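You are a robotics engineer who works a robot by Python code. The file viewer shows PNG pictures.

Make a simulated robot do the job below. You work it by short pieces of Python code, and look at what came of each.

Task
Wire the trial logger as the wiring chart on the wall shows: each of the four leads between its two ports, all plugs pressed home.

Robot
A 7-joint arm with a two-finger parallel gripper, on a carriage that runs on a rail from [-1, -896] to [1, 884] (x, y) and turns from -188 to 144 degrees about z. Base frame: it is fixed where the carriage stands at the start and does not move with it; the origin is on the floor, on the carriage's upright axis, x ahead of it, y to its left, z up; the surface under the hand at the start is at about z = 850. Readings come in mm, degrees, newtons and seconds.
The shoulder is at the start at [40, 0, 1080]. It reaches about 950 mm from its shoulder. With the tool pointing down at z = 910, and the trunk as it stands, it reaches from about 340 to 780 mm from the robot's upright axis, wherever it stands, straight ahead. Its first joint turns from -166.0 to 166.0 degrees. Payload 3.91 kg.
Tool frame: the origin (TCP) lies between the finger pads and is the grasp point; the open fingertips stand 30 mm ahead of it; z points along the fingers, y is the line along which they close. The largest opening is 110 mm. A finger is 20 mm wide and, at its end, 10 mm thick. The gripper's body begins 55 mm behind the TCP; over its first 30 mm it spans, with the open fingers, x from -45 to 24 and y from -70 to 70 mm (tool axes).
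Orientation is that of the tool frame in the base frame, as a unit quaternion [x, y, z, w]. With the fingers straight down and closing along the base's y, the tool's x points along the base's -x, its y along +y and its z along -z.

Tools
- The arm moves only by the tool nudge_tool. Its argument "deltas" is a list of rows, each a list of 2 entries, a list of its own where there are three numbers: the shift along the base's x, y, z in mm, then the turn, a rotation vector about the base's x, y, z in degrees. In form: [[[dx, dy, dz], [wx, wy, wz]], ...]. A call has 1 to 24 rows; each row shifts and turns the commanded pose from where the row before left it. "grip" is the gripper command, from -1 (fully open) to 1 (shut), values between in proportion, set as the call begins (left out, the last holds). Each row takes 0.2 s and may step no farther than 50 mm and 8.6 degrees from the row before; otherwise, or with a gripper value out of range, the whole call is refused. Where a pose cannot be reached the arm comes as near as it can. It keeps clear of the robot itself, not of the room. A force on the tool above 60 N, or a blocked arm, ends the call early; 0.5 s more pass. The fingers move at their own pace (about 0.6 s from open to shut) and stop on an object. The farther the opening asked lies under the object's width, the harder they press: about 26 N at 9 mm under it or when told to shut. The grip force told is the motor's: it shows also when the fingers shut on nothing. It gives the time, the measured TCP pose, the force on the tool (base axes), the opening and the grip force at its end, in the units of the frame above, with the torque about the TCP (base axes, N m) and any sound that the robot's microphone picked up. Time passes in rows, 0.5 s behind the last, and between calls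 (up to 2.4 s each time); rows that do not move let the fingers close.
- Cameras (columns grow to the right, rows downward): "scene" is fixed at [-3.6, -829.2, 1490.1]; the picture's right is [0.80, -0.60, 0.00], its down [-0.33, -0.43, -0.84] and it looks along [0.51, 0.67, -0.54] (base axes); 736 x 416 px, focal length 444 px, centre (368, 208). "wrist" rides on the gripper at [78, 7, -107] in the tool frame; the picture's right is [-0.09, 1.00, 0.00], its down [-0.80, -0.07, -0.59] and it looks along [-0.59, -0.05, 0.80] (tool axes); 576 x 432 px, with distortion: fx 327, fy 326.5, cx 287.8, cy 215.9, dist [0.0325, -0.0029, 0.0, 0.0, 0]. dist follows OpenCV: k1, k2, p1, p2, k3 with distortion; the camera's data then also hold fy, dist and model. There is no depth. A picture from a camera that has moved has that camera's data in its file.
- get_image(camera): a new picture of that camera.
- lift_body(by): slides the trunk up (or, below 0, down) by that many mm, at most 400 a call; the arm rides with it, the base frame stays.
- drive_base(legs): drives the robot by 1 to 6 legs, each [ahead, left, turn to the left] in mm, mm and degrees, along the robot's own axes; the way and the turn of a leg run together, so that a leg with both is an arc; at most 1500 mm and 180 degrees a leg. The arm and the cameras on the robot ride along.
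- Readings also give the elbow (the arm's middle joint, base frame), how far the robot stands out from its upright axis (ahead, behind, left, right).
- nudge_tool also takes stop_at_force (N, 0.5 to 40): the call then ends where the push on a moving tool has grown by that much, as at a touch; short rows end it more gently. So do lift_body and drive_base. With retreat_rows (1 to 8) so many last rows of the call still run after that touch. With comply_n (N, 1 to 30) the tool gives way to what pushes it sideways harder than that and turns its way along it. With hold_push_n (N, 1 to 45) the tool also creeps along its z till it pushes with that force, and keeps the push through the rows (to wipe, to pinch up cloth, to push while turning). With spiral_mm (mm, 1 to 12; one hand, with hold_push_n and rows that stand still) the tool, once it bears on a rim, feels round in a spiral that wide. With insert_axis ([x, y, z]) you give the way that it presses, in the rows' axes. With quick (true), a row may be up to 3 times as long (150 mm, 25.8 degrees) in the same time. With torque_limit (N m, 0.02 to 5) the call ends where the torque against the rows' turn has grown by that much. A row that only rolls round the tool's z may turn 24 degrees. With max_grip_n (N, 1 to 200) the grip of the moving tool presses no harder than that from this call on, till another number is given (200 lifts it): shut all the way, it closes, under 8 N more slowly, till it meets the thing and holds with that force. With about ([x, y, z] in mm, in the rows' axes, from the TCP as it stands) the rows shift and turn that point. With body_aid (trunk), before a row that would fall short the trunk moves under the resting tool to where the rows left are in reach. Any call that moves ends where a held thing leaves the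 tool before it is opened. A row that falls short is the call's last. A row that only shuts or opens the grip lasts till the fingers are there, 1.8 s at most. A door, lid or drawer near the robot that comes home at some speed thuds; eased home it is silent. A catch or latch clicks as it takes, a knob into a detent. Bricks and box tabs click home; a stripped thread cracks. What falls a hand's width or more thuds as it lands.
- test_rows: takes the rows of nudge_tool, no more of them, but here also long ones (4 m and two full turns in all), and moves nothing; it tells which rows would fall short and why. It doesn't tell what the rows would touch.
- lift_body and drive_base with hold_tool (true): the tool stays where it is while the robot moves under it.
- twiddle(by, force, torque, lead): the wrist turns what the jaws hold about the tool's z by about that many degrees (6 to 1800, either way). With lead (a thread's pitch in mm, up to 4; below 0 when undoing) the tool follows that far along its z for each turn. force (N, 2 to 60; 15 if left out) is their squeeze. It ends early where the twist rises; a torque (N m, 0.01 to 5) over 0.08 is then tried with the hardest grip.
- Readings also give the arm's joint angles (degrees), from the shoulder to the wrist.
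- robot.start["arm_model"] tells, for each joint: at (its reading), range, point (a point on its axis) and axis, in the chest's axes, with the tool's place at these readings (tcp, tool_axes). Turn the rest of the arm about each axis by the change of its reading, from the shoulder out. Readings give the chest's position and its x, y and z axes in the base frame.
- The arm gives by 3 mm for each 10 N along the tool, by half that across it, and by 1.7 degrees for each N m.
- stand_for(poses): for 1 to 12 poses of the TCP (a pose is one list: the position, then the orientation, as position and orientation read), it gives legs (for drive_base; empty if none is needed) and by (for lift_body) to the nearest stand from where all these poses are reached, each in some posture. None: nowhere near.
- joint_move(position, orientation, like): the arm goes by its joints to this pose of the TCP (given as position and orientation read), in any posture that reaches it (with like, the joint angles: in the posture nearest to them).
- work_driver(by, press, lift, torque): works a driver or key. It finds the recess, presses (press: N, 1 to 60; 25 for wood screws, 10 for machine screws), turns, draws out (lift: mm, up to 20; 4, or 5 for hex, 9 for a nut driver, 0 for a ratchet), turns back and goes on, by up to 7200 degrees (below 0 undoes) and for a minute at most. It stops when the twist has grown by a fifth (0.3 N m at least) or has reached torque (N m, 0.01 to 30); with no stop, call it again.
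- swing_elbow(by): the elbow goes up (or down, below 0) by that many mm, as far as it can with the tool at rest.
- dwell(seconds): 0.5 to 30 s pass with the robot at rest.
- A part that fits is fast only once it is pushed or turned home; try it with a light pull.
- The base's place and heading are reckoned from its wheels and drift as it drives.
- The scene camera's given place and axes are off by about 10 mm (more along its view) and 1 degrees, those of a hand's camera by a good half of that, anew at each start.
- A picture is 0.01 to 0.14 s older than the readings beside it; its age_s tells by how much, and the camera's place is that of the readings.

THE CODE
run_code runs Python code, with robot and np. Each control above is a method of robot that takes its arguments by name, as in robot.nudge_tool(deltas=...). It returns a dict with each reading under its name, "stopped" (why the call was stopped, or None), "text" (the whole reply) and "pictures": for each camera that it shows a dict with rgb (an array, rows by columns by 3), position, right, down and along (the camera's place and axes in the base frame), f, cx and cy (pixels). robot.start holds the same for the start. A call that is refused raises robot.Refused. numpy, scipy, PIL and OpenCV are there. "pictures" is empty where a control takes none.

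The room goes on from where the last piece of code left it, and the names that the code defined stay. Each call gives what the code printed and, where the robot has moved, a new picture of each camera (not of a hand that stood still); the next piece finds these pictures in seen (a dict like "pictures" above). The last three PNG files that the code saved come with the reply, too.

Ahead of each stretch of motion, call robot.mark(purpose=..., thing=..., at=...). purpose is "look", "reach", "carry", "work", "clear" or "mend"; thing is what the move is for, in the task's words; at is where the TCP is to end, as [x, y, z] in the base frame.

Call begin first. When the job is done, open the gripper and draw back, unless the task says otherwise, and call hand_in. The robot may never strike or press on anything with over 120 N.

Request:
begin()

```text
The code runs in /workdir/runs/start0.
clock: 0.0
position: [487.3, -59.8, 1197.1]
orientation: [0.0, 1.0, 0.0, 0.0]
wrist_force: [-0.1, 0.3, -0.3]
ft_torque: [-0.02, -0.01, -0.04]
opening: 109.9
gripper_force: 0.1
joint angles: [31.8, 9.4, 27.7, 95.2, -4.5, 76.5, -3.4]
elbow: [133.5, -35.4, 1448.0]
trunk travel left (down, up): [-525.0, 65.0]
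robot x, y, heading: [-1.9, 2.8, 0.1]
stands out: [533.0, 209.0, 1095.0, 1106.0]
chest position: [0.5, -0.2, 1079.3]
chest axes: [[1.0, 0.0, 0.0], [0.0, 1.0, 0.0], [0.0, 0.0, 1.0]]
at 0 s; pictures: scene, wrist
```

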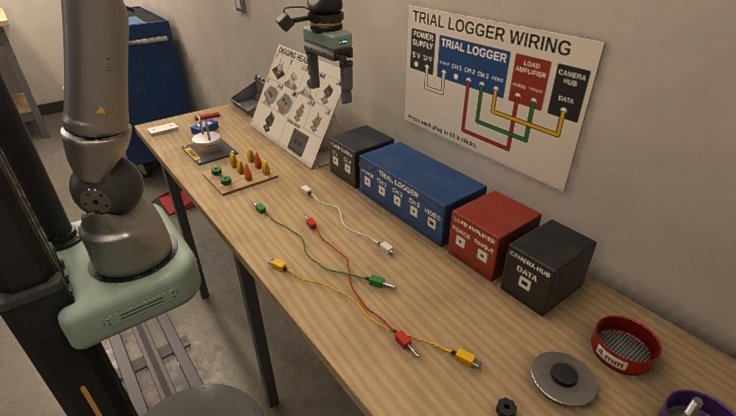

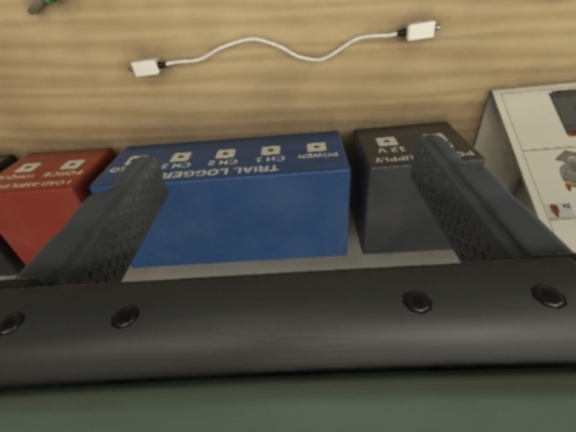

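```python
from PIL import Image
import cv2, json
print(robot.start.keys())
for k,v in robot.start['pictures'].items():
    print(k,{a:b for a,b in v.items() if a!='rgb'})
print(robot.start['arm_model'])
print(robot.start['text'])
def crop(pic,box,s,name):
    im=Image.fromarray(pic['rgb'] if isinstance(pic,dict) else pic).crop(box)
    im=im.resize((int(im.width*s),int(im.height*s)),Image.LANCZOS); im.save(name)
S0=robot.start['pictures']['scene'];W0=robot.start['pictures']['wrist']
crop(S0,(390,0,620,200),5,'chart.png')
crop(S0,(310,110,620,330),4.5,'boxes.png')
crop(S0,(235,170,505,385),5,'leads.png')
```

```text
dict_keys(['stopped', 'text', 'clock', 'position', 'orientation', 'wrist_force', 'ft_torque', 'opening', 'gripper_force', 'joint angles', 'elbow', 'trunk travel left (down, up)', 'robot x, y, heading', 'stands out', 'chest position', 'chest axes', 'pictures', 'arm_model'])
scene {'position': array([  -3.6, -829.2, 1490.1]), 'right': array([ 0.798 , -0.6027,  0.    ]), 'down': array([-0.3257, -0.4313, -0.8414]), 'along': array([ 0.5071,  0.6714, -0.5405]), 'f': 443.6, 'cx': 368.0, 'cy': 208.0, 'age_s': 0.069}
wrist {'position': array([ 410.7,  -52.4, 1304.2]), 'right': array([ 0.0887,  0.9961, -0.0012]), 'down': array([ 0.8009, -0.0706,  0.5946]), 'along': array([ 0.5922, -0.0536, -0.804 ]), 'f': 327.0, 'cx': 287.8, 'cy': 215.9, 'fy': 326.5, 'dist': array([ 0.0325, -0.0029,  0.    ,  0.    ,  0.    ]), 'model': 'radial', 'age_s': 0.048}
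{'at': [31.76, 9.4, 27.65, 95.17, -4.48, 76.53, -3.37], 'range': [[-164.0, 164.0], [-84.0, 118.0], [-147.0, 147.0], [2.0, 147.0], [-164.0, 164.0], [-115.0, 115.0], [-172.0, 172.0]], 'point': [[40.0, 0.0, -160.0], [40.0, 0.0, 0.0], [55.8, -9.8, 112.5], [130.1, -35.1, 369.4], [250.5, -45.2, 379.3], [488.2, -59.2, 322.2], [488.2, -59.3, 252.2]], 'axis': [[0.0, 0.0, -1.0], [0.5263, 0.8503, 0.0], [0.1388, -0.0859, 0.9866], [0.0769, 0.9942, 0.0758], [0.9708, -0.0574, -0.2329], [0.059, 0.9983, -0.0002], [0.0, -0.0002, -1.0]], 'slides': [False, False, False, False, False, False, False], 'tcp': [488.2, -59.3, 117.2], 'tool_axes': [[-1.0, 0.0002, 0.0], [0.0002, 1.0, -0.0002], [0.0, -0.0002, -1.0]]}
clock: 0.0
position: [487.3, -59.8, 1197.1]
orientation: [0.0, 1.0, 0.0, 0.0]
wrist_force: [-0.1, 0.3, -0.3]
ft_torque: [-0.02, -0.01, -0.04]
opening: 109.9
gripper_force: 0.1
joint angles: [31.8, 9.4, 27.7, 95.2, -4.5, 76.5, -3.4]
elbow: [133.5, -35.4, 1448.0]
trunk travel left (down, up): [-525.0, 65.0]
robot x, y, heading: [-1.9, 2.8, 0.1]
stands out: [533.0, 209.0, 1095.0, 1106.0]
chest position: [0.5, -0.2, 1079.3]
chest axes: [[1.0, 0.0, 0.0], [0.0, 1.0, 0.0], [0.0, 0.0, 1.0]]
at 0 s; pictures: chart.png, boxes.png, leads.png
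```

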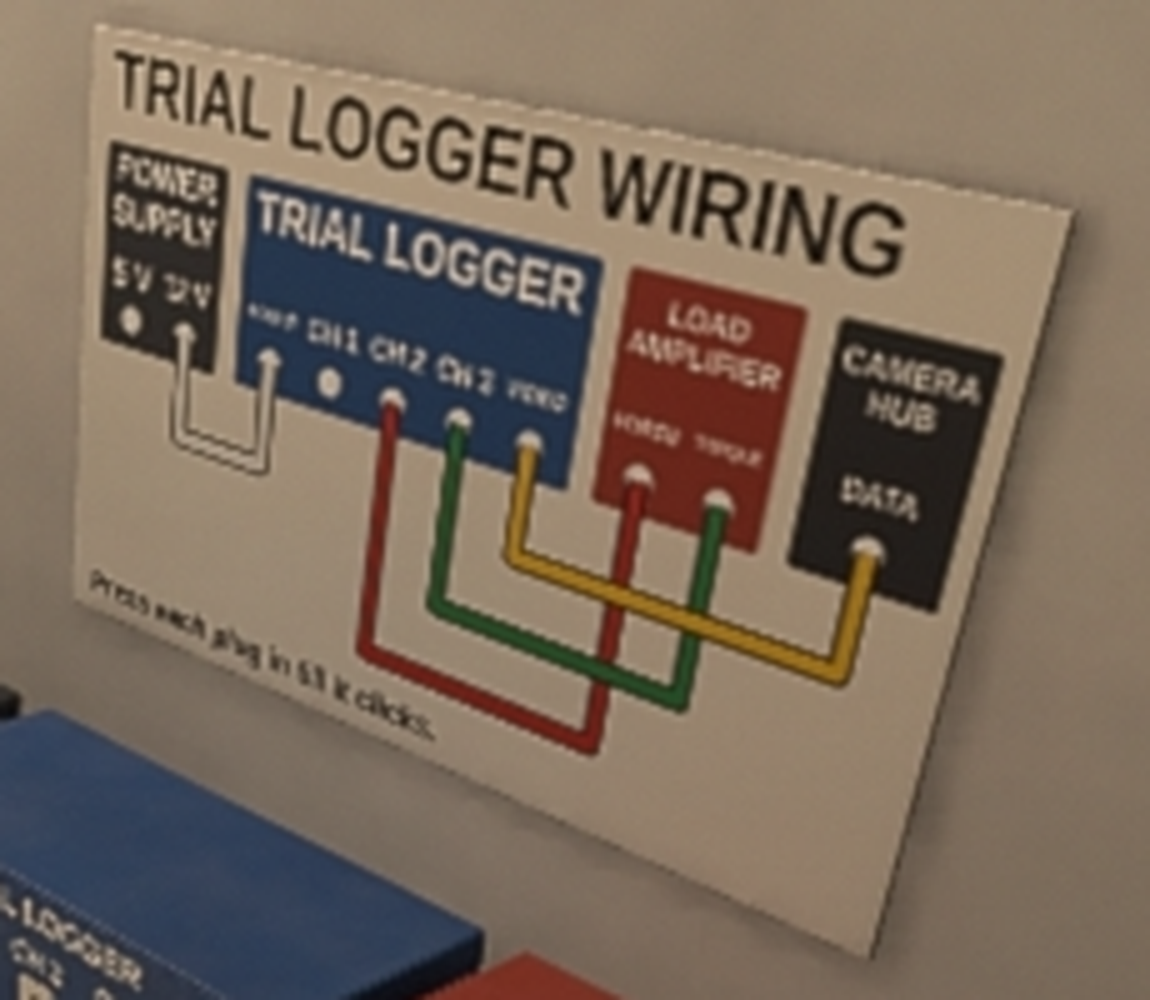

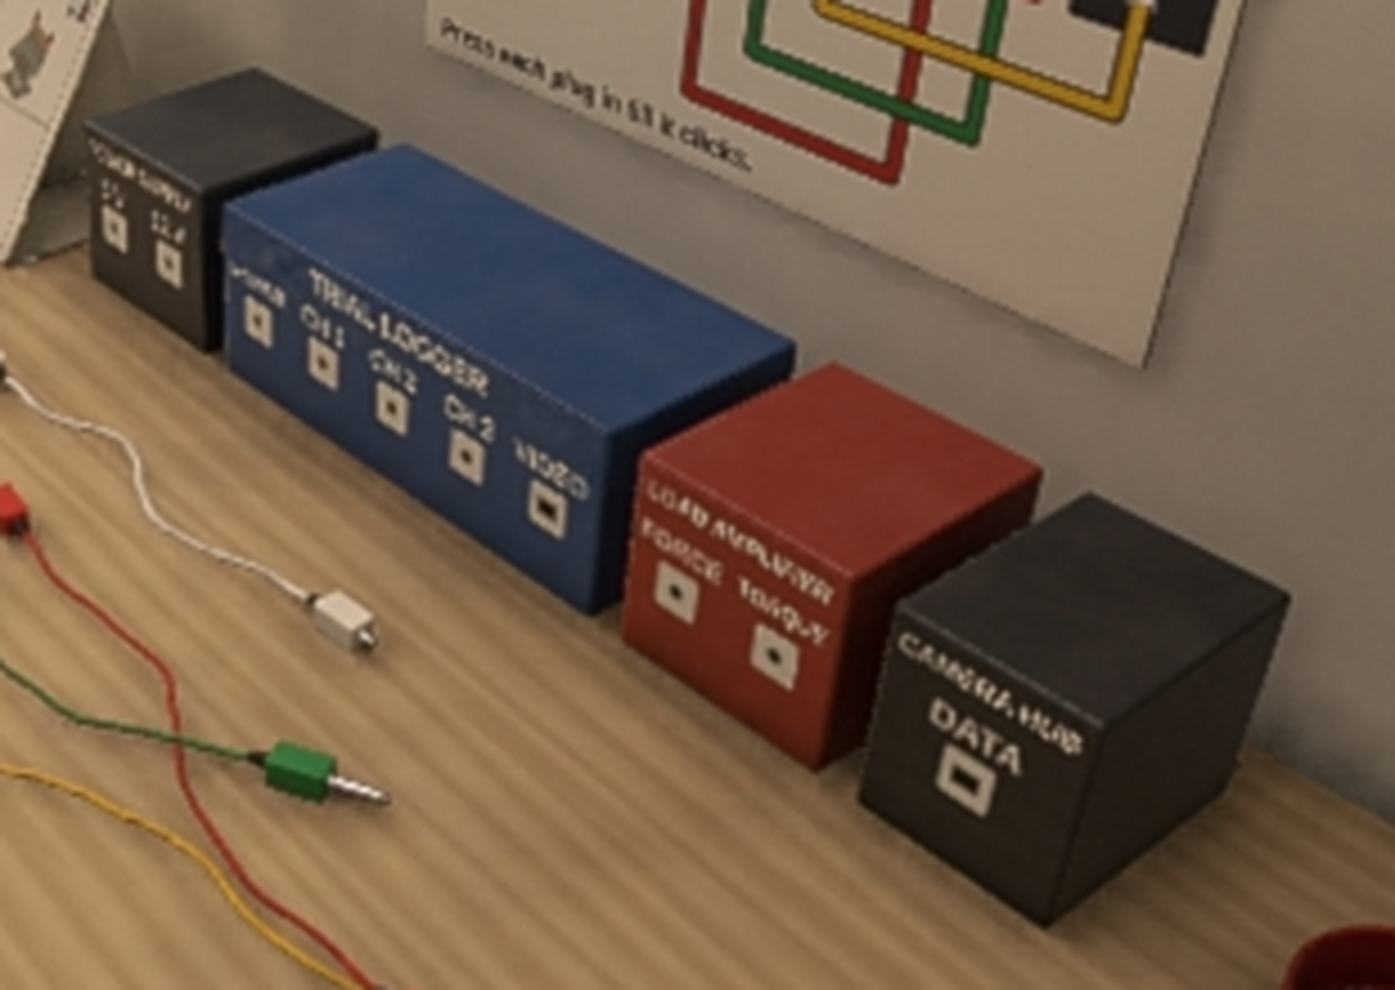

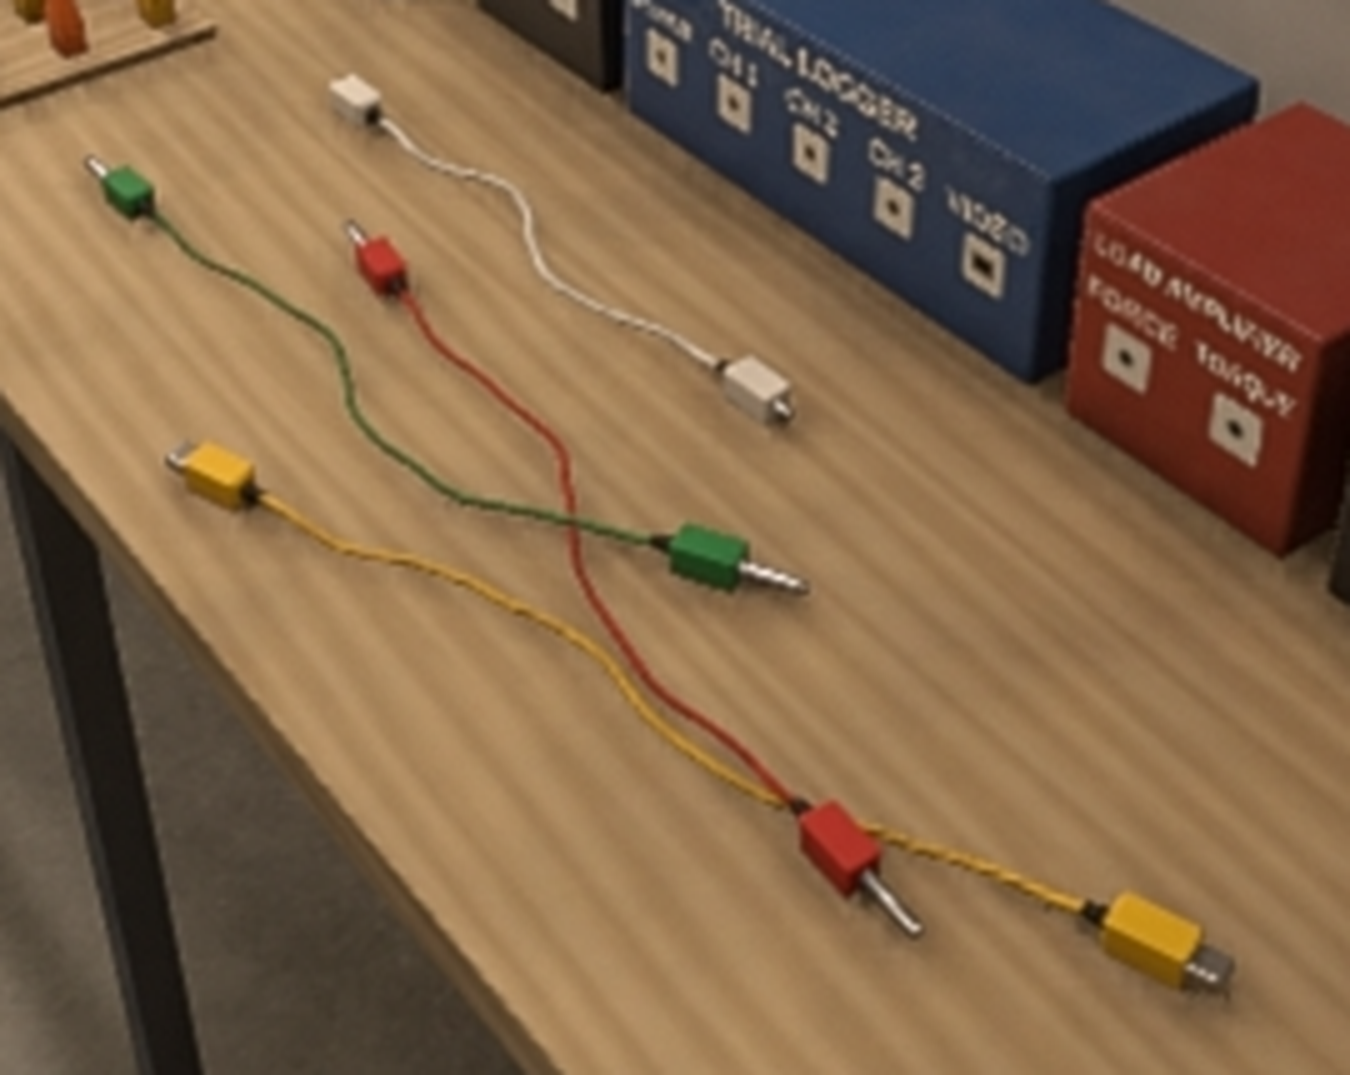

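```python
from scipy.spatial.transform import Rotation as Rot
def grab(cam,n=6):
    ps=[robot.get_image(camera=cam) for _ in range(n)]
    ps=[p['pictures'][cam] for p in ps]
    q=dict(ps[-1]); q['rgb']=np.clip(np.mean([p['rgb'].astype(float) for p in ps],0)+.5,0,255).astype(np.uint8)
    return q
def ray(p,uv):
    u,v=uv
    x=(u-p['cx'])/p['f']; y=(v-p['cy'])/p.get('fy',p['f'])
    if 'dist' in p:
        k1,k2=p['dist'][:2]; x0,y0=x,y
        for _ in range(10):
            r2=x*x+y*y; d=1+k1*r2+k2*r2*r2; x=x0/d;y=y0/d
    d=x*p['right']+y*p['down']+p['along']
    return d/np.linalg.norm(d)
def proj(p,X):
    X=np.asarray(X,float)-p['position']
    z=X@p['along']; x=X@p['right']/z; y=X@p['down']/z
    if 'dist' in p:
        k1,k2=p['dist'][:2]; r2=x*x+y*y; d=1+k1*r2+k2*r2*r2; x=x*d;y=y*d
    return np.stack([p['cx']+p['f']*x,p['cy']+p.get('fy',p['f'])*y],-1)
def hit(p,uv,val,ax=2):
    d=ray(p,uv); t=(val-p['position'][ax])/d[ax]; return p['position']+t*d
def tri(obs):
    A=np.zeros((3,3));b=np.zeros(3)
    for p,uv in obs:
        d=ray(p,uv);M=np.eye(3)-np.outer(d,d);A+=M;b+=M@p['position']
    X=np.linalg.solve(A,b)
    return X,[np.round(proj(p,X)-uv,1) for p,uv in obs]
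np.set_printoptions(precision=2,suppress=True)
S0=grab('scene',12);W0=grab('wrist',12)
crop(W0,(0,0,288,216),5,'w_a.png')
crop(W0,(250,0,538,216),5,'w_b.png')
crop(S0,(320,130,560,320),6,'boxes.png')
```

```text
at 0 s; pictures: w_a.png, w_b.png, boxes.png
```

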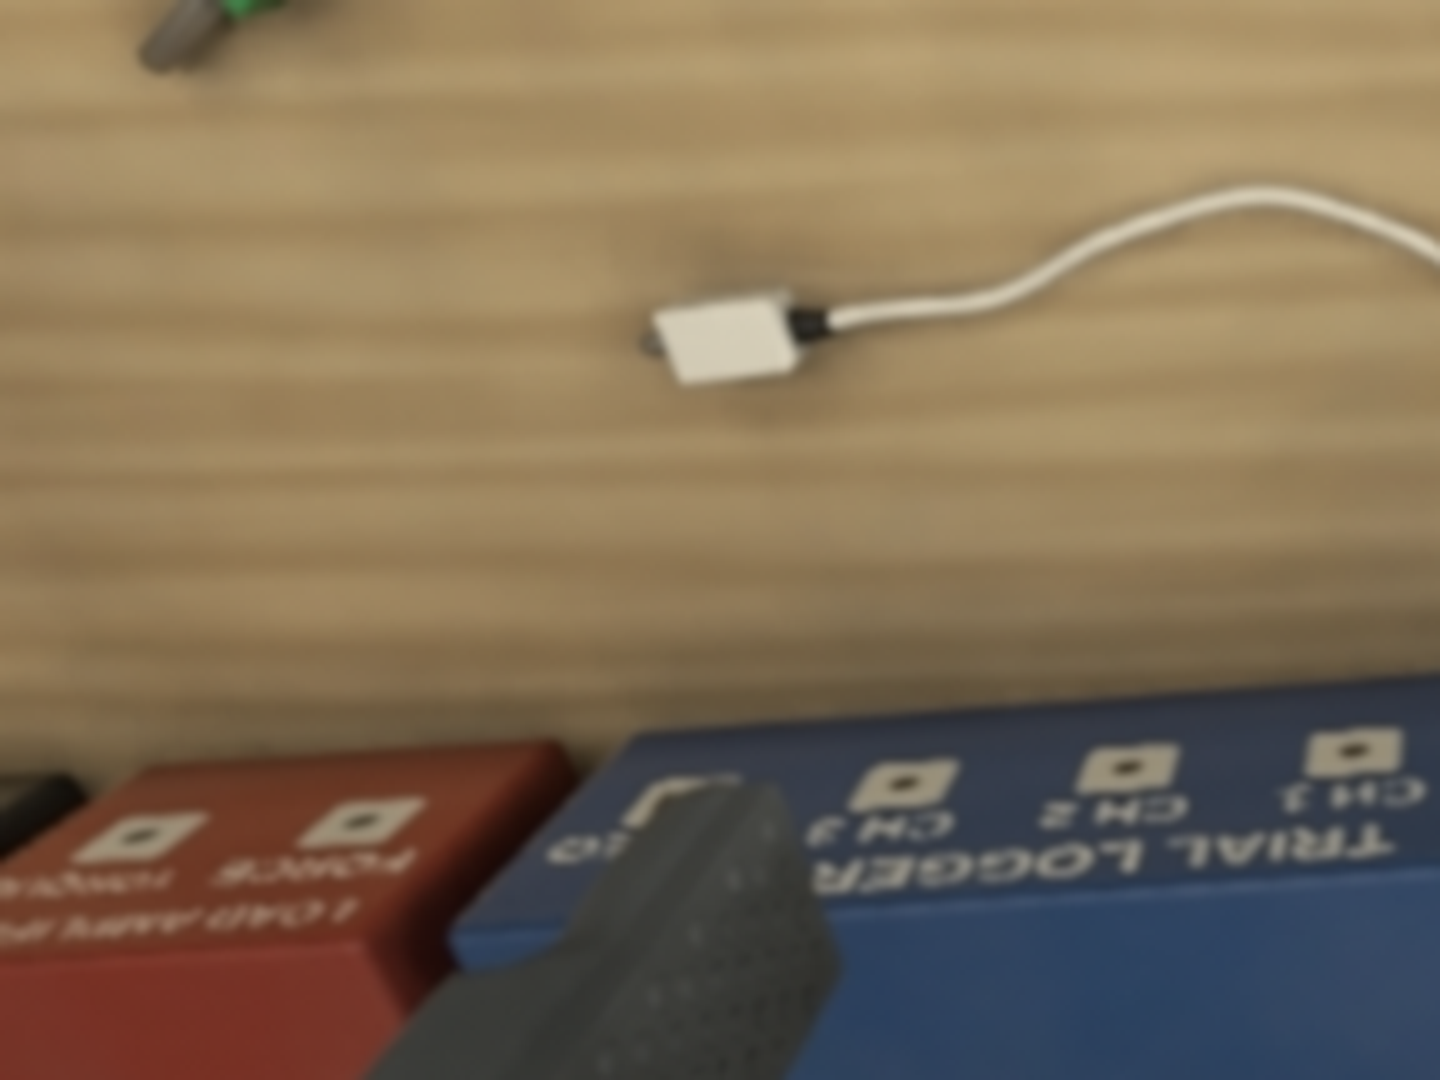

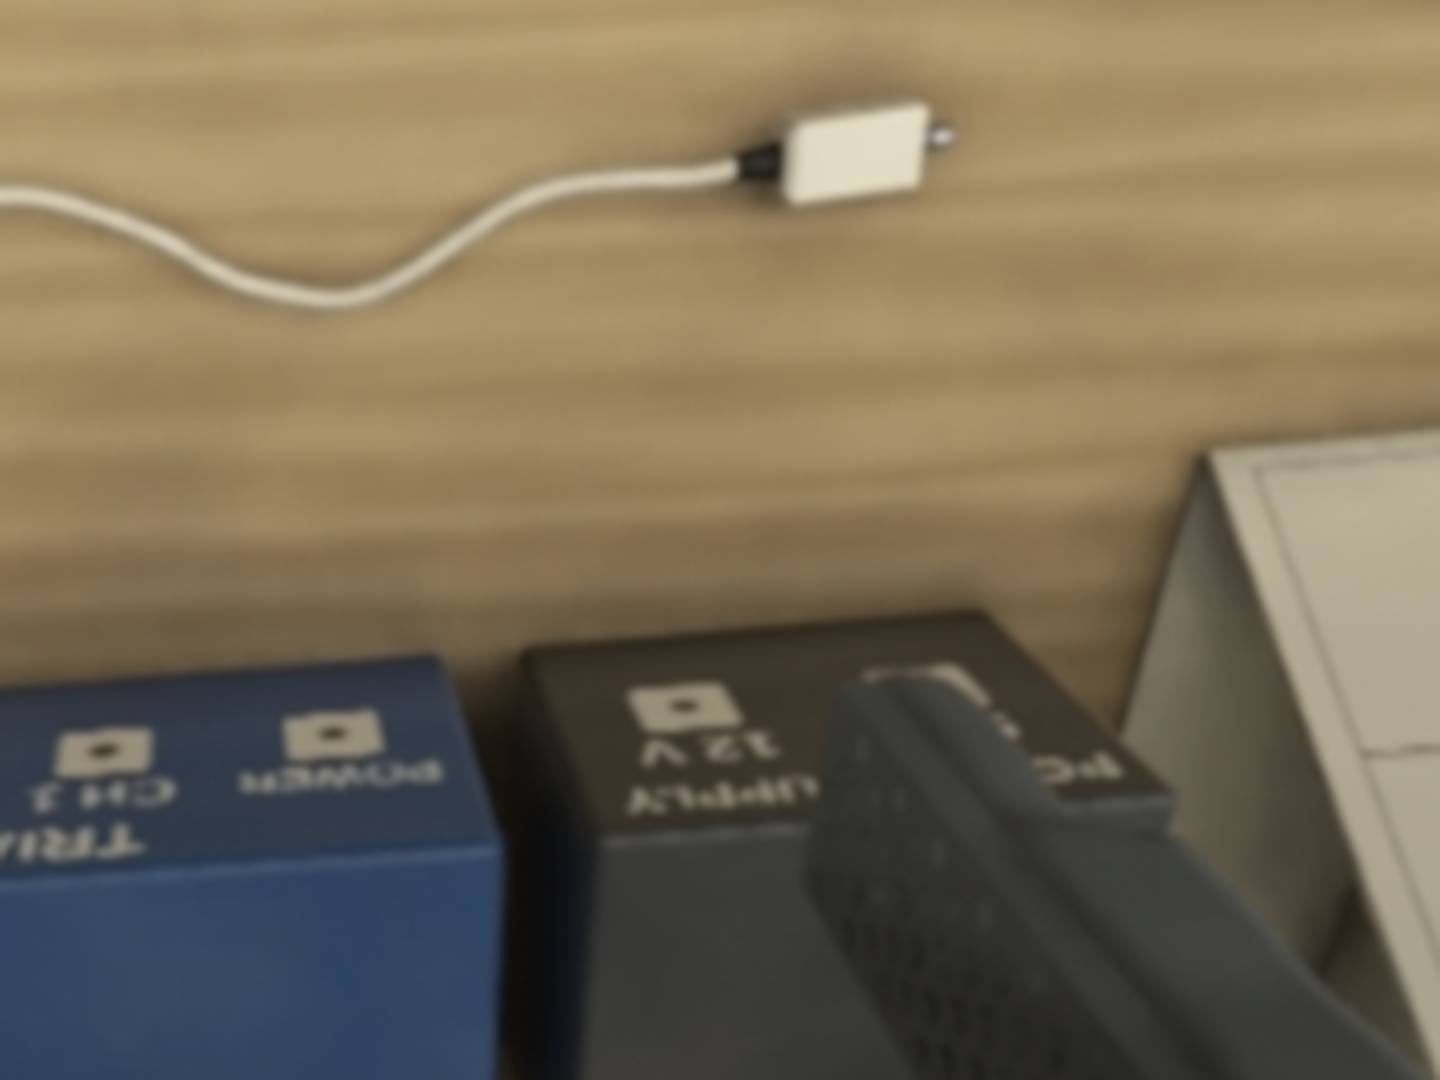

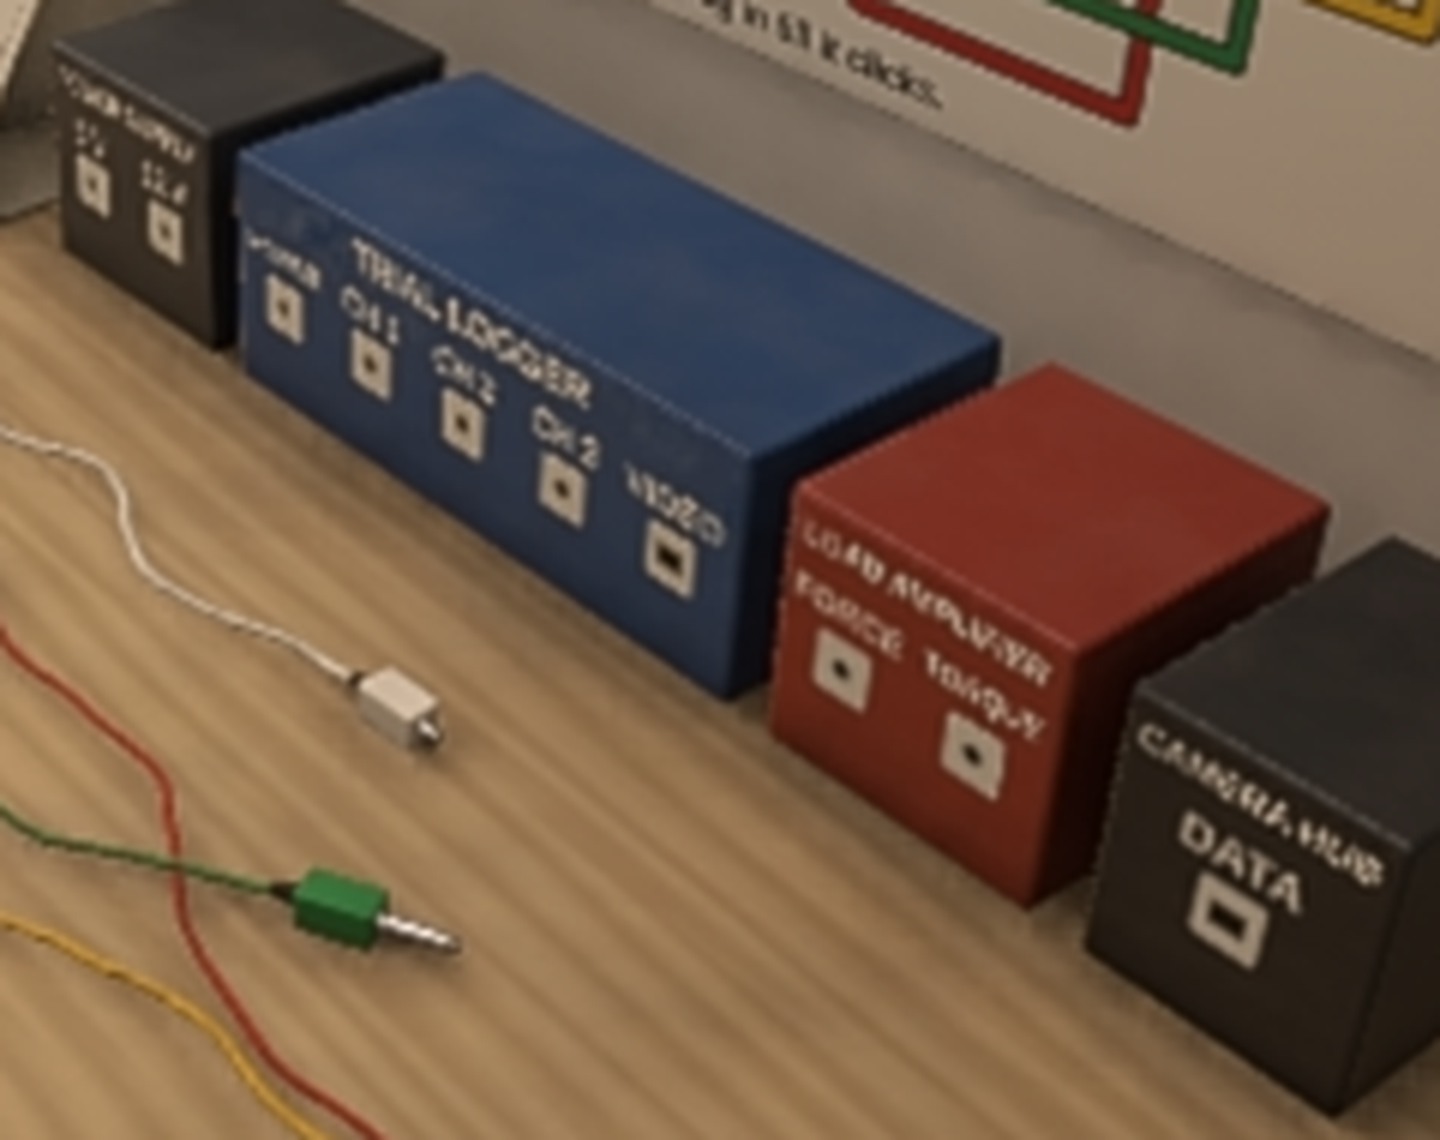

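```python
sb=lambda X,Y:np.array([320+X/6,130+Y/6])
wa=lambda X,Y:np.array([X/5,Y/5]); wb=lambda X,Y:np.array([250+X/5,Y/5])
sl=lambda X,Y:np.array([235+X/5,170+Y/5])
pts={'12V':(sb(165,232),wb(684,706)),'POWER':(sb(285,309),wb(333,733)),'CH1':(sb(371,364),wb(104,750)),'CH2':(sb(462,424),wa(1128,768)),'CH3':(sb(562,489),wa(903,783)),'FORCE':(sb(841,669),wa(360,821)),'TORQUE':(sb(972,754),wa(140,836)),
'blueTL':(sb(241,153),wb(499,848)),'blueTR':(sb(752,459),wa(453,933)),'blueBR':(sb(728,700),wa(637,733)),'blkTR':(sb(210,137),wb(603,838)),'blkTL':(sb(54,46),wb(1172,795)),'blkBR':(sb(216,350),wb(525,648)),'blkBL':(sb(64,246),wb(985,610)),
'redTL':(sb(797,486),wa(358,940)),'redBL':(sb(772,735),wa(555,740)),'wRtop':(sb(401,693),wa(726,340)),'wLtop':(sl(355,92),wb(857,155)),'gtip':(sb(458,945),wa(155,58))}
for k,(a,b) in pts.items():
    X,r=tri([(S0,a),(W0,b)]);print(k,X,r)
print('plugs')
for k,uv in dict(gL=sl(128,185),gLtip=sl(88,160),gR=sl(708,543),gRtip=sl(808,587),rL=sl(381,255),rLtip=sl(350,225),rR=sl(840,832),rRtip=sl(918,932),yL=sl(220,463),yLtip=sl(175,450),yR=sl(1155,925),yRtip=sl(1225,975),wL=sl(355,92),wR=sl(760,378)).items():
    print(k,hit(S0,uv,858 if 'tip' in k else 866))
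for k,uv in dict(VIDEO=sb(670,559),DATA=sb(1227,921)).items(): print(k,hit(S0,uv,905))
```

```text
12V [586.38  49.51 934.85] [array([-1.4,  0.6]), array([-1.4,  3.3])]
POWER [588.71 -34.72 931.4 ] [array([-1.9,  0.9]), array([-1.4,  4.3])]
CH1 [589.58 -91.74 930.02] [array([-2.2,  1.2]), array([-1.3,  4.8])]
CH2 [ 590.3  -149.11  928.63] [array([-2.2,  1.3]), array([-1.2,  4.8])]
CH3 [ 590.84 -207.38  927.24] [array([-2.5,  1.6]), array([-1.2,  5.2])]
FORCE [ 591.92 -350.38  925.16] [array([-3. ,  2.3]), array([-1.3,  5.9])]
TORQUE [ 592.26 -408.97  924.36] [array([-3.2,  2.5]), array([-1.5,  6.1])]
blueTL [590.04  -2.97 992.21] [array([-1.7,  0.9]), array([-1.4,  4.4])]
blueTR [ 594.11 -297.78  984.15] [array([-2.9,  2.4]), array([-1.5,  6.6])]
blueBR [ 593.98 -297.67  878.13] [array([-3.2,  2.1]), array([-1.3,  6. ])]
blkTR [589.94  19.31 991.34] [array([-1.7,  0.8]), array([-1.5,  4.3])]
blkTL [586.48 134.08 995.38] [array([-1.1,  0.4]), array([-1.7,  2.9])]
blkBR [589.98  19.12 886.18] [array([-1.9,  0.7]), array([-1.6,  4.1])]
blkBL [586.37 135.24 892.16] [array([-1.3,  0.3]), array([-1.6,  2.8])]
redTL [ 593.89 -319.71  984.35] [array([-2.9,  2.4]), array([-1.6,  6.5])]
redBL [ 593.89 -321.41  877.05] [array([-3.,  2.]), array([-1.2,  5.5])]
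wRtop [ 492.62 -230.76  889.92] [array([-2.8,  1.2]), array([-1.1,  5.9])]
wLtop [477.61  85.15 896.83] [array([-0.9,  0.1]), array([-1.4,  2.3])]
gtip [ 430.19 -337.54  879.8 ] [array([-3.2,  1.2]), array([-0.5,  6.8])]
plugs
gL [360.97 118.99 866.  ]
gLtip [359.46 167.15 858.  ]
gR [ 432.02 -282.22  866.  ]
gRtip [ 453.94 -321.27  858.  ]
rL [433.01 -16.52 866.  ]
rLtip [439.99  27.09 858.  ]
rR [ 375.13 -431.99  866.  ]
rRtip [ 372.57 -476.72  858.  ]
yL [ 293.8  -112.88  866.  ]
yLtip [285.81 -83.5  858.  ]
yR [ 434.75 -528.07  866.  ]
yRtip [ 443.77 -552.78  858.  ]
wL [504.73 131.39 866.  ]
wR [ 520.38 -207.95  866.  ]
VIDEO [ 623.87 -243.19  905.  ]
DATA [ 623.85 -499.41  905.  ]
at 0 s; pictures: none, as the robot has not moved
```

```python
from scipy.optimize import least_squares
r=robot.get_image(camera='wrist'); print({k:v for k,v in r.items() if k not in('pictures','text')})
def corr(p,c):
    q=dict(p);M=np.stack([p['right'],p['down'],p['along']],1)
    U,_,Vt=np.linalg.svd(M);M=U@Vt
    q['position']=p['position']+M@c[:3]
    M2=M@Rot.from_rotvec(np.radians(c[3:6])).as_matrix()
    q['right'],q['down'],q['along']=M2.T
    return q
names=list(pts)
X0=np.array([tri([(S0,pts[k][0]),(W0,pts[k][1])])[0] for k in names])
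ports=['12V','POWER','CH1','CH2','CH3','FORCE','TORQUE']
def f(x):
    s=corr(S0,x[:6]);w=corr(W0,x[6:12]);X=dict(zip(names,x[12:].reshape(-1,3)));R=[]
    for k in names:
        sg=.3 if k in ports else .7
        R+=list((proj(s,X[k])-pts[k][0])/sg)+list((proj(w,X[k])-pts[k][1])/sg)
    R+=list(x[:3]/10)+list(x[3:6]/1)+list(x[6:9]/4)+list(x[9:12]/.6)
    zm=np.mean([X[k][2] for k in ports]);R+=[(X[k][2]-zm)/.3 for k in ports]
    R+=[(X[k][2]-850)/3 for k in('blueBR','blkBR','blkBL','redBL')]
    for a,b in(('blueTR','blueBR'),('blkTR','blkBR'),('blkTL','blkBL'),('redTL','redBL')): R+=list((X[a]-X[b])[:2]/1)
    return np.array(R)
o=least_squares(f,np.r_[np.zeros(12),X0.ravel()]);print(o.cost,o.x[:12])
for k,X in zip(names,o.x[12:].reshape(-1,3)):print(k,X)
cS=o.x[:6];cW=o.x[6:12]
s=corr(S0,cS);w=corr(W0,cW)
for k,uv in dict(gL=sl(128,185),gLtip=sl(88,160),gR=sl(708,543),gRtip=sl(808,587),rL=sl(381,255),rLtip=sl(350,225),rR=sl(840,832),rRtip=sl(918,932),yL=sl(220,463),yLtip=sl(175,450),yR=sl(1155,925),yRtip=sl(1225,975),wL=sl(355,92),wR=sl(760,378)).items():
    print(k,hit(s,uv,858 if 'tip' in k else 866))
print('easel',hit(w,wb(1208,452),850))
print('wL corners',[hit(w,wb(*c),866) for c in[(793,123),(928,102),(919,187),(787,205)]])
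print('wR corners',[hit(w,wa(*c),866) for c in[(653,312),(776,297),(799,369),(680,385)]])
crop(S0,(325,250,425,365),10,'cross.png')
crop(S0,(290,0,370,110),9,'hand.png')
```

```text
{'stopped': None, 'taken': ''}
5.791639129342458 [ -0.36   8.31 -11.08  -0.75  -0.01   0.82   1.85  -1.48   4.05  -0.39
   0.28  -0.16]
12V [600.2   62.83 901.14]
POWER [599.96 -28.08 901.12]
CH1 [599.73 -88.57 901.15]
CH2 [ 599.72 -148.96  901.19]
CH3 [ 599.28 -209.65  901.17]
FORCE [ 599.02 -357.19  901.18]
TORQUE [ 599.01 -417.18  901.11]
blueTL [603.05   6.05 962.9 ]
blueTR [ 601.33 -303.06  962.11]
blueBR [ 601.41 -302.89  850.87]
blkTR [603.1   30.18 961.62]
blkTL [603.82 157.79 960.5 ]
blkBR [602.85  30.29 850.32]
blkBL [603.29 158.03 850.43]
redTL [ 601.25 -326.24  962.21]
redBL [ 601.25 -326.75  850.8 ]
wRtop [ 496.08 -233.82  863.92]
wLtop [484.02  99.27 863.4 ]
gtip [ 430.95 -343.9   855.82]
gL [342.53  88.01 866.  ]
gLtip [341.26 135.38 858.  ]
gR [ 409.46 -307.1   866.  ]
gRtip [ 430.51 -345.8   858.  ]
rL [411.82 -46.84 866.  ]
rLtip [418.78  -4.24 858.  ]
rR [ 353.25 -453.1   866.  ]
rRtip [ 350.43 -497.04  858.  ]
yL [ 275.62 -137.41  866.  ]
yLtip [ 267.89 -108.21  858.  ]
yR [ 410.82 -548.62  866.  ]
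yRtip [ 419.41 -573.03  858.  ]
wL [482.    95.35 866.  ]
wR [ 495.48 -236.41  866.  ]
easel [564.59 206.93 850.  ]
wL corners [array([475.76,  82.83, 866.  ]), array([474.52, 112.49, 866.  ]), array([491.53, 113.78, 866.  ]), array([492.4 ,  83.87, 866.  ])]
wR corners [array([ 488.05, -248.08,  866.  ]), array([ 486.96, -217.42,  866.  ]), array([ 503.28, -217.22,  866.  ]), array([ 504.75, -247.79,  866.  ])]
at 0 s; pictures: cross.png, hand.png
```

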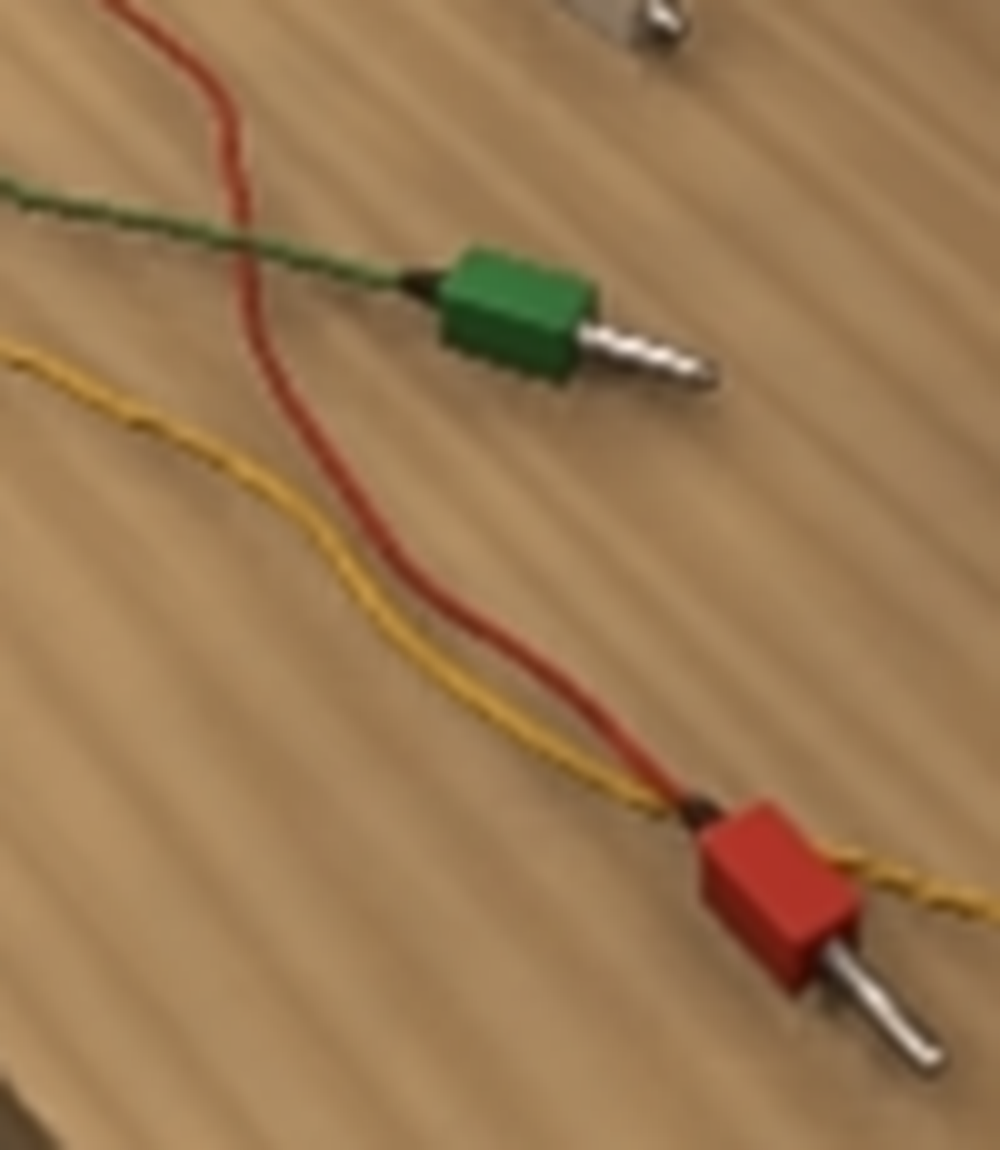

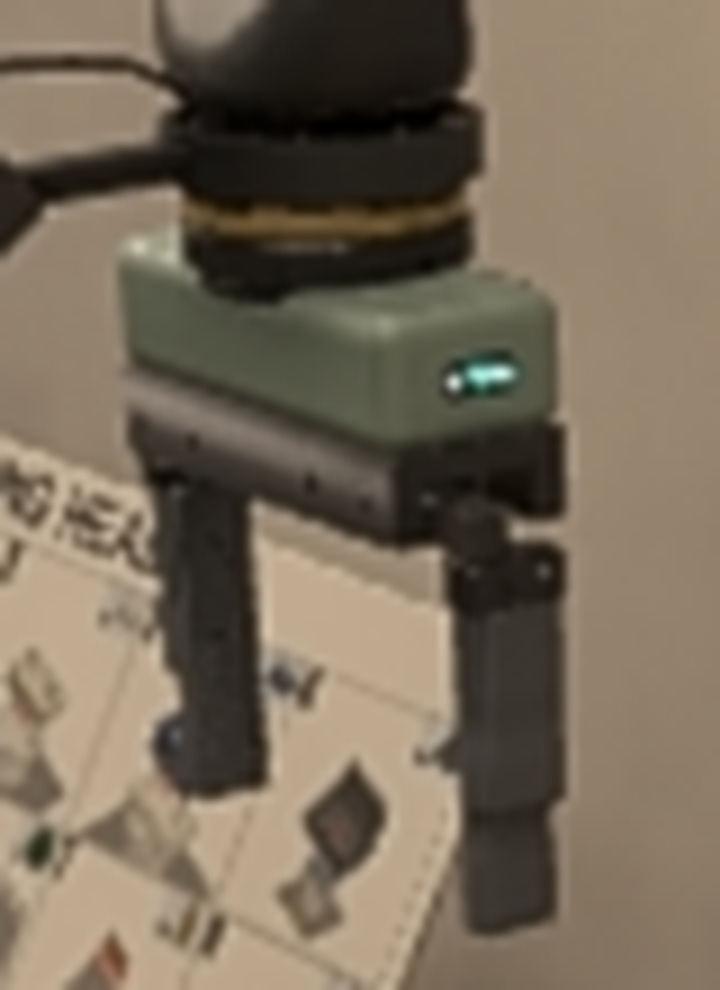

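```python
R0=Rot.from_quat([0,1,0,0])
def ori(yaw,pitch=0,roll=0):
    # plug direction = -tool x ; yaw about z, pitch (+ = pin down), roll about the pin
    return Rot.from_euler('ZYX',[yaw,pitch,roll],degrees=True)*R0
def ypr(q): return (Rot.from_quat(q)*R0.inv()).as_euler('ZYX',degrees=True)
G=lambda mm:1-mm/55
cmd={'p':np.array(robot.start['position'],float),'e':np.zeros(3)}
def plan(ctrl,es,vmax=45,wmax=8,nmin=2,p0=None,e0=None):
    # Bezier through control points (last = target); es = control values of yaw,pitch,roll
    P=np.array([cmd['p'] if p0 is None else p0]+[np.array(c,float) for c in ctrl])
    E=np.array([cmd['e'] if e0 is None else e0]+[np.array(e,float) if np.ndim(e) else np.array([e,0,0.]) for e in es])
    def bez(Q,t):
        Q=Q.copy()
        while len(Q)>1:Q=Q[:-1]*(1-t)+Q[1:]*t
        return Q[0]
    T=np.linspace(0,1,400);PP=np.array([bez(P,t) for t in T]);EE=np.array([bez(E,t) for t in T])
    ds=np.maximum(np.linalg.norm(np.diff(PP,axis=0),axis=1)/vmax,np.linalg.norm(np.diff(EE,axis=0),axis=1)/wmax)+1e-9
    s=np.r_[0,np.cumsum(ds)];L=s[-1]
    n=max(nmin,int(np.ceil(L+1.0)))
    while True:
        wt=np.ones(n)
        if n>=3: wt[0]=wt[-1]=.45
        if n>=6: wt[1]=wt[-2]=.85
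        if L/wt.sum()<=1:break
        n+=1
    ss=np.r_[0,np.cumsum(wt)]/wt.sum()*L;tt=np.interp(ss,s,T)
    ps=[bez(P,t) for t in tt];rs=[ori(*bez(E,t)) for t in tt]
    rows=[[(ps[i+1]-ps[i]).tolist(),np.degrees((rs[i+1]*rs[i].inv()).as_rotvec()).tolist()] for i in range(n)]
    return rows,P[-1],E[-1]
last=robot.start;log=[]
def show(r):
    print('pos',r['position'],'ypr',ypr(r['orientation']),'F',r['wrist_force'],'T',r['ft_torque'],'open',r['opening'],r['gripper_force'],'stop',r['stopped'])
def go(ctrl,es,vmax=45,wmax=8,nmin=2,pre=[],post=[],**kw):
    global last
    rows,p,e=plan(ctrl,es,vmax,wmax,nmin)
    rows=pre+rows+post
    r=robot.nudge_tool(deltas=rows,**kw);last=r;log.append(r)
    cmd['p']=p;cmd['e']=e
    print(len(rows),'rows; cmd',p,e);show(r)
    return r
def tst(p,yaw,pitch=0):
    d=np.array(p)-cmd['p'];w=np.degrees((ori(yaw,pitch)*ori(*cmd['e']).inv()).as_rotvec())
    return robot.test_rows(deltas=[[d.tolist(),w.tolist()]])['text']
for nm,p,y in[('wL',(483,98,882),92),('wR',(496,-233,882),-90),('gL',(342,88,882),92),('gR',(410,-307,882),-60),('rR',(353,-453,882),-92),('yL',(276,-137,882),105),('yR',(411,-548,882),-70),('TORQUE',(590,-417,925),0),('DATA',(590,-525,925),0)]:
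    print(nm,tst(p,y))
print(hit(s,sb(670,559),901.1),hit(s,sb(1227,921),901.1))
print(robot.start['orientation'],robot.start['position'])
```

```text
wL every row is in reach
wR every row is in reach
gL every row is in reach
gR every row is in reach
rR every row is in reach
yL would fall short: row 1 (row 1: joint 4 at its end (1 is at the shoulder); short by 21.0 mm and 5.0 degrees; the last pose is in reach with the trunk moved by -100.0 mm; with body_aid the robot looks for a place from which the rows are in reach)
yR every row is in reach
TORQUE every row is in reach
DATA would fall short: row 1 (row 1: the arm is stretched; short by 27.0 mm and 0.0 degrees; no clear posture reaches the last pose from here; it does with the tool turned by [0.0, -30.0, 0.0] degrees about the base axes; with body_aid the robot looks for a place from which the rows are in reach)
[ 598.93 -270.2   901.1 ] [ 597.86 -521.73  901.1 ]
[0.0, 1.0, 0.0, 0.0] [487.3, -59.8, 1197.1]
at 0 s; pictures: scene, wrist
```

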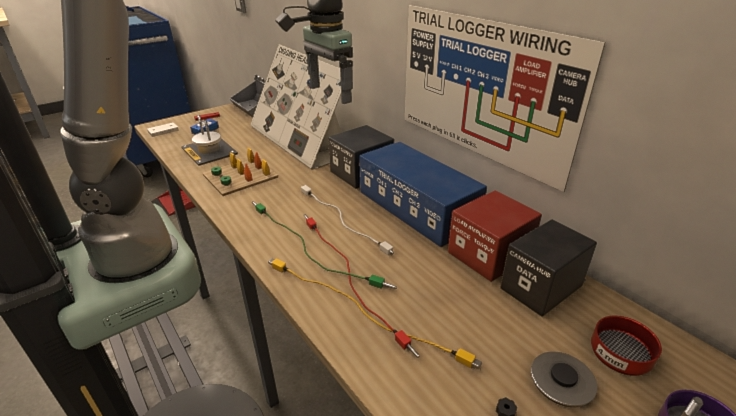

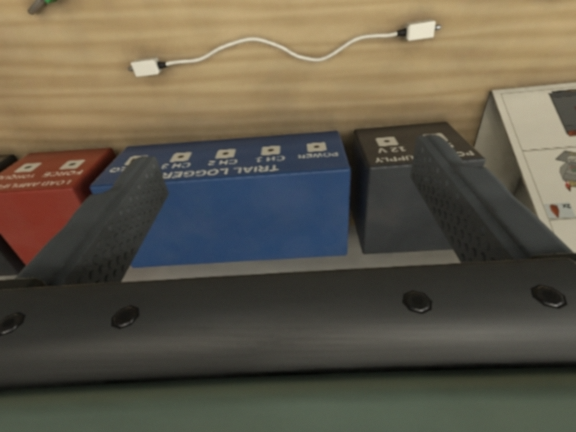

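```python
views={'S0':S0,'W0':W0}; reads={'W0':robot.start}
robot.mark(purpose='reach',thing='white lead, left plug',at=[483,98,883])
r=go([(485,10,1130),(484,45,1050)],[45],grip=G(42))
views['W1']=grab('wrist',8);views['S1']=grab('scene',6);reads['W1']=r
print({a:b for a,b in views['W1'].items() if a!='rgb'});print(r['text'])
crop(views['W1'],(0,0,576,300),2.6,'w1.png')
```

```text
8 rows; cmd [ 484.   45. 1050.] [45.  0.  0.]
pos [484.4, 46.1, 1049.0] ypr [45.18  0.17  0.19] F [0.0, -0.8, 0.9] T [0.01, -0.06, -0.05] open 41.7 0.1 stop None
{'position': array([ 423.9,   -2.3, 1155.9]), 'right': array([-0.64,  0.77,  0.  ]), 'down': array([0.62, 0.52, 0.59]), 'along': array([ 0.45,  0.38, -0.81]), 'f': 327.0, 'cx': 287.8, 'cy': 215.9, 'fy': 326.5, 'dist': array([ 0.03, -0.  ,  0.  ,  0.  ,  0.  ]), 'model': 'radial', 'age_s': 0.022}
clock: 2.0
position: [484.4, 46.1, 1049.0]
orientation: [-0.384, 0.923, 0.001, -0.002]
wrist_force: [0.0, -0.8, 0.9]
ft_torque: [0.01, -0.06, -0.05]
opening: 41.7
gripper_force: 0.1
joint angles: [23.8, 17.7, 35.1, 111.3, -12.3, 55.0, -27.9]
elbow: [180.8, -40.0, 1434.1]
joints allow a turn about the tool's z of: [210.0, -190.0]
trunk travel left (down, up): [-525.0, 65.0]
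robot x, y, heading: [-1.9, 2.8, 0.1]
stands out: [541.0, 209.0, 1095.0, 1106.0]
chest position: [0.7, -0.2, 1079.3]
chest axes: [[1.0, 0.0, -0.0001], [0.0, 1.0, 0.0], [0.0001, 0.0, 1.0]]
at 2 s; pictures: scene, wrist, w1.png
```

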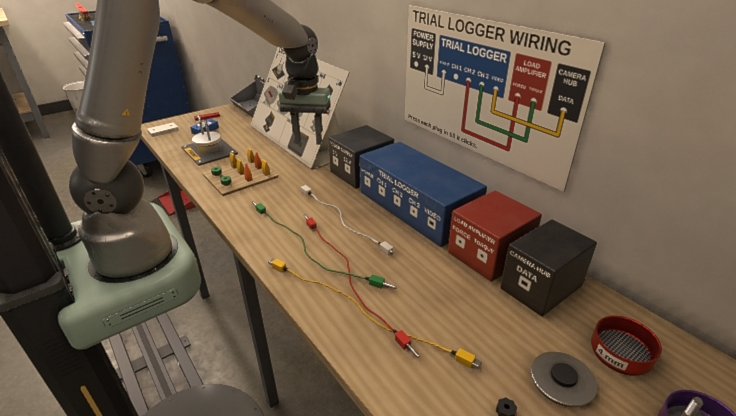

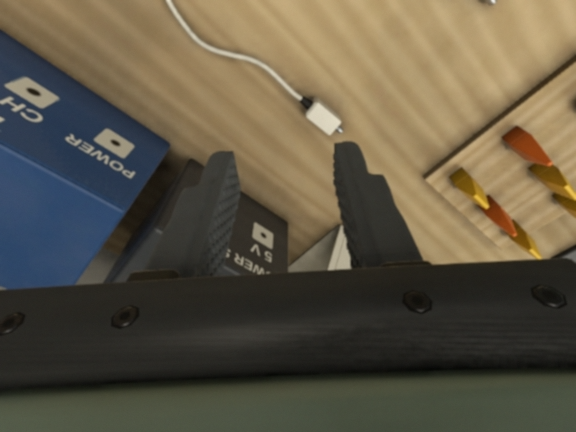

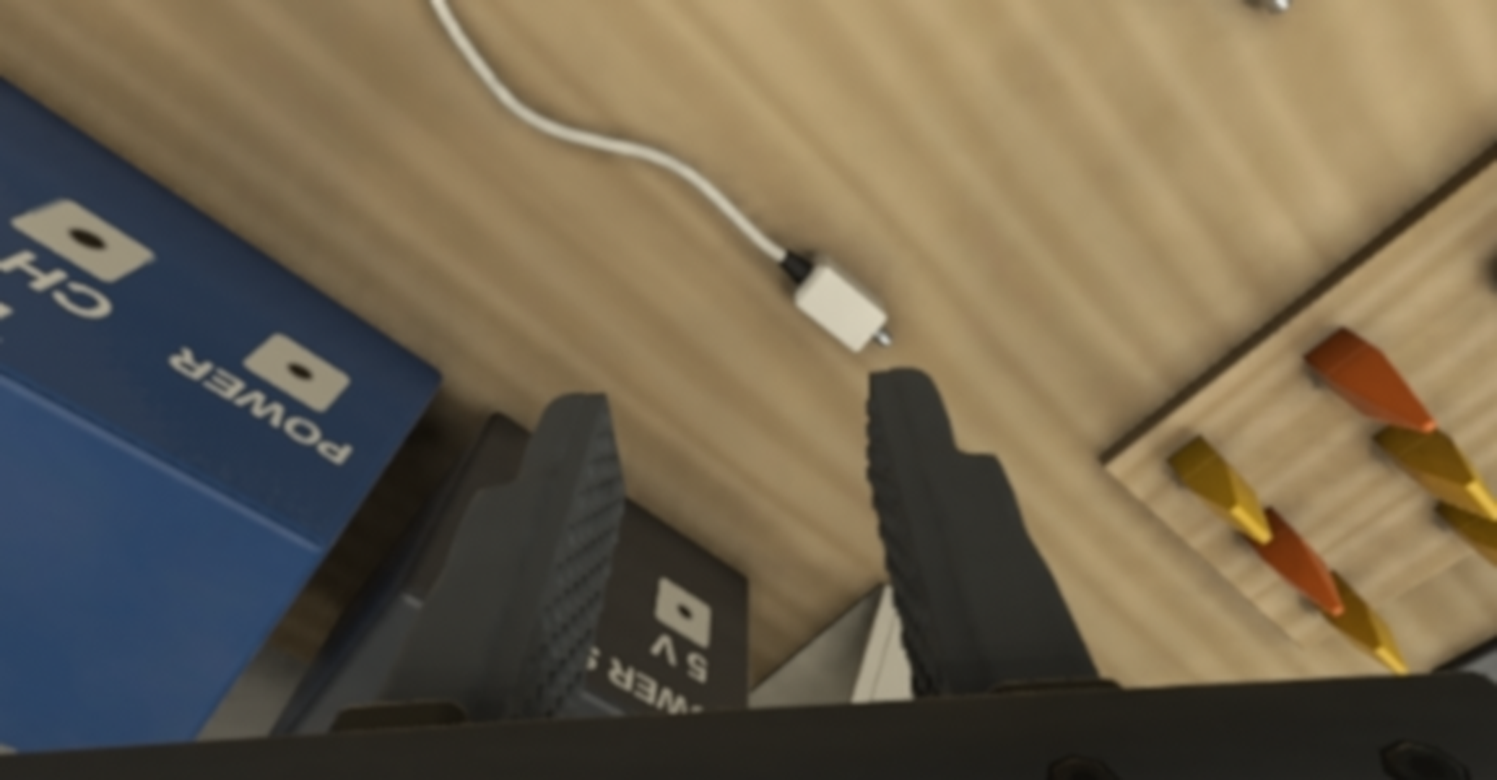

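```python
r=go([(483.5,90,1000),(483,98,930)],[92])
views['W2']=grab('wrist',8);views['S2']=grab('scene',6);reads['W2']=r
def camtool(v,r):
    R=Rot.from_quat(r['orientation']);M=np.stack([v['right'],v['down'],v['along']],1)
    return R.inv().apply(v['position']-np.array(r['position'])),(R.inv()*Rot.from_matrix(M)).as_rotvec(degrees=True)
for k in('W0','W1','W2'):print(camtool(views[k],reads[k]))
crop(views['W2'],(0,0,576,300),2.6,'w2.png')
```

```text
8 rows; cmd [483.  98. 930.] [92.  0.  0.]
pos [484.3, 100.1, 929.8] ypr [91.94 -0.08  0.08] F [-0.7, 0.1, -0.5] T [-0.02, -0.02, 0.01] open 41.7 0.0 stop None
(array([  76.6,    7.4, -107.1]), array([-27.55, -30.22,  91.51]))
(array([  77.29,    9.16, -106.64]), array([-27.55, -30.1 ,  91.63]))
(array([  77.4 ,    8.78, -106.3 ]), array([-27.63, -30.15,  91.6 ]))
at 4 s; pictures: scene, wrist, w2.png
```

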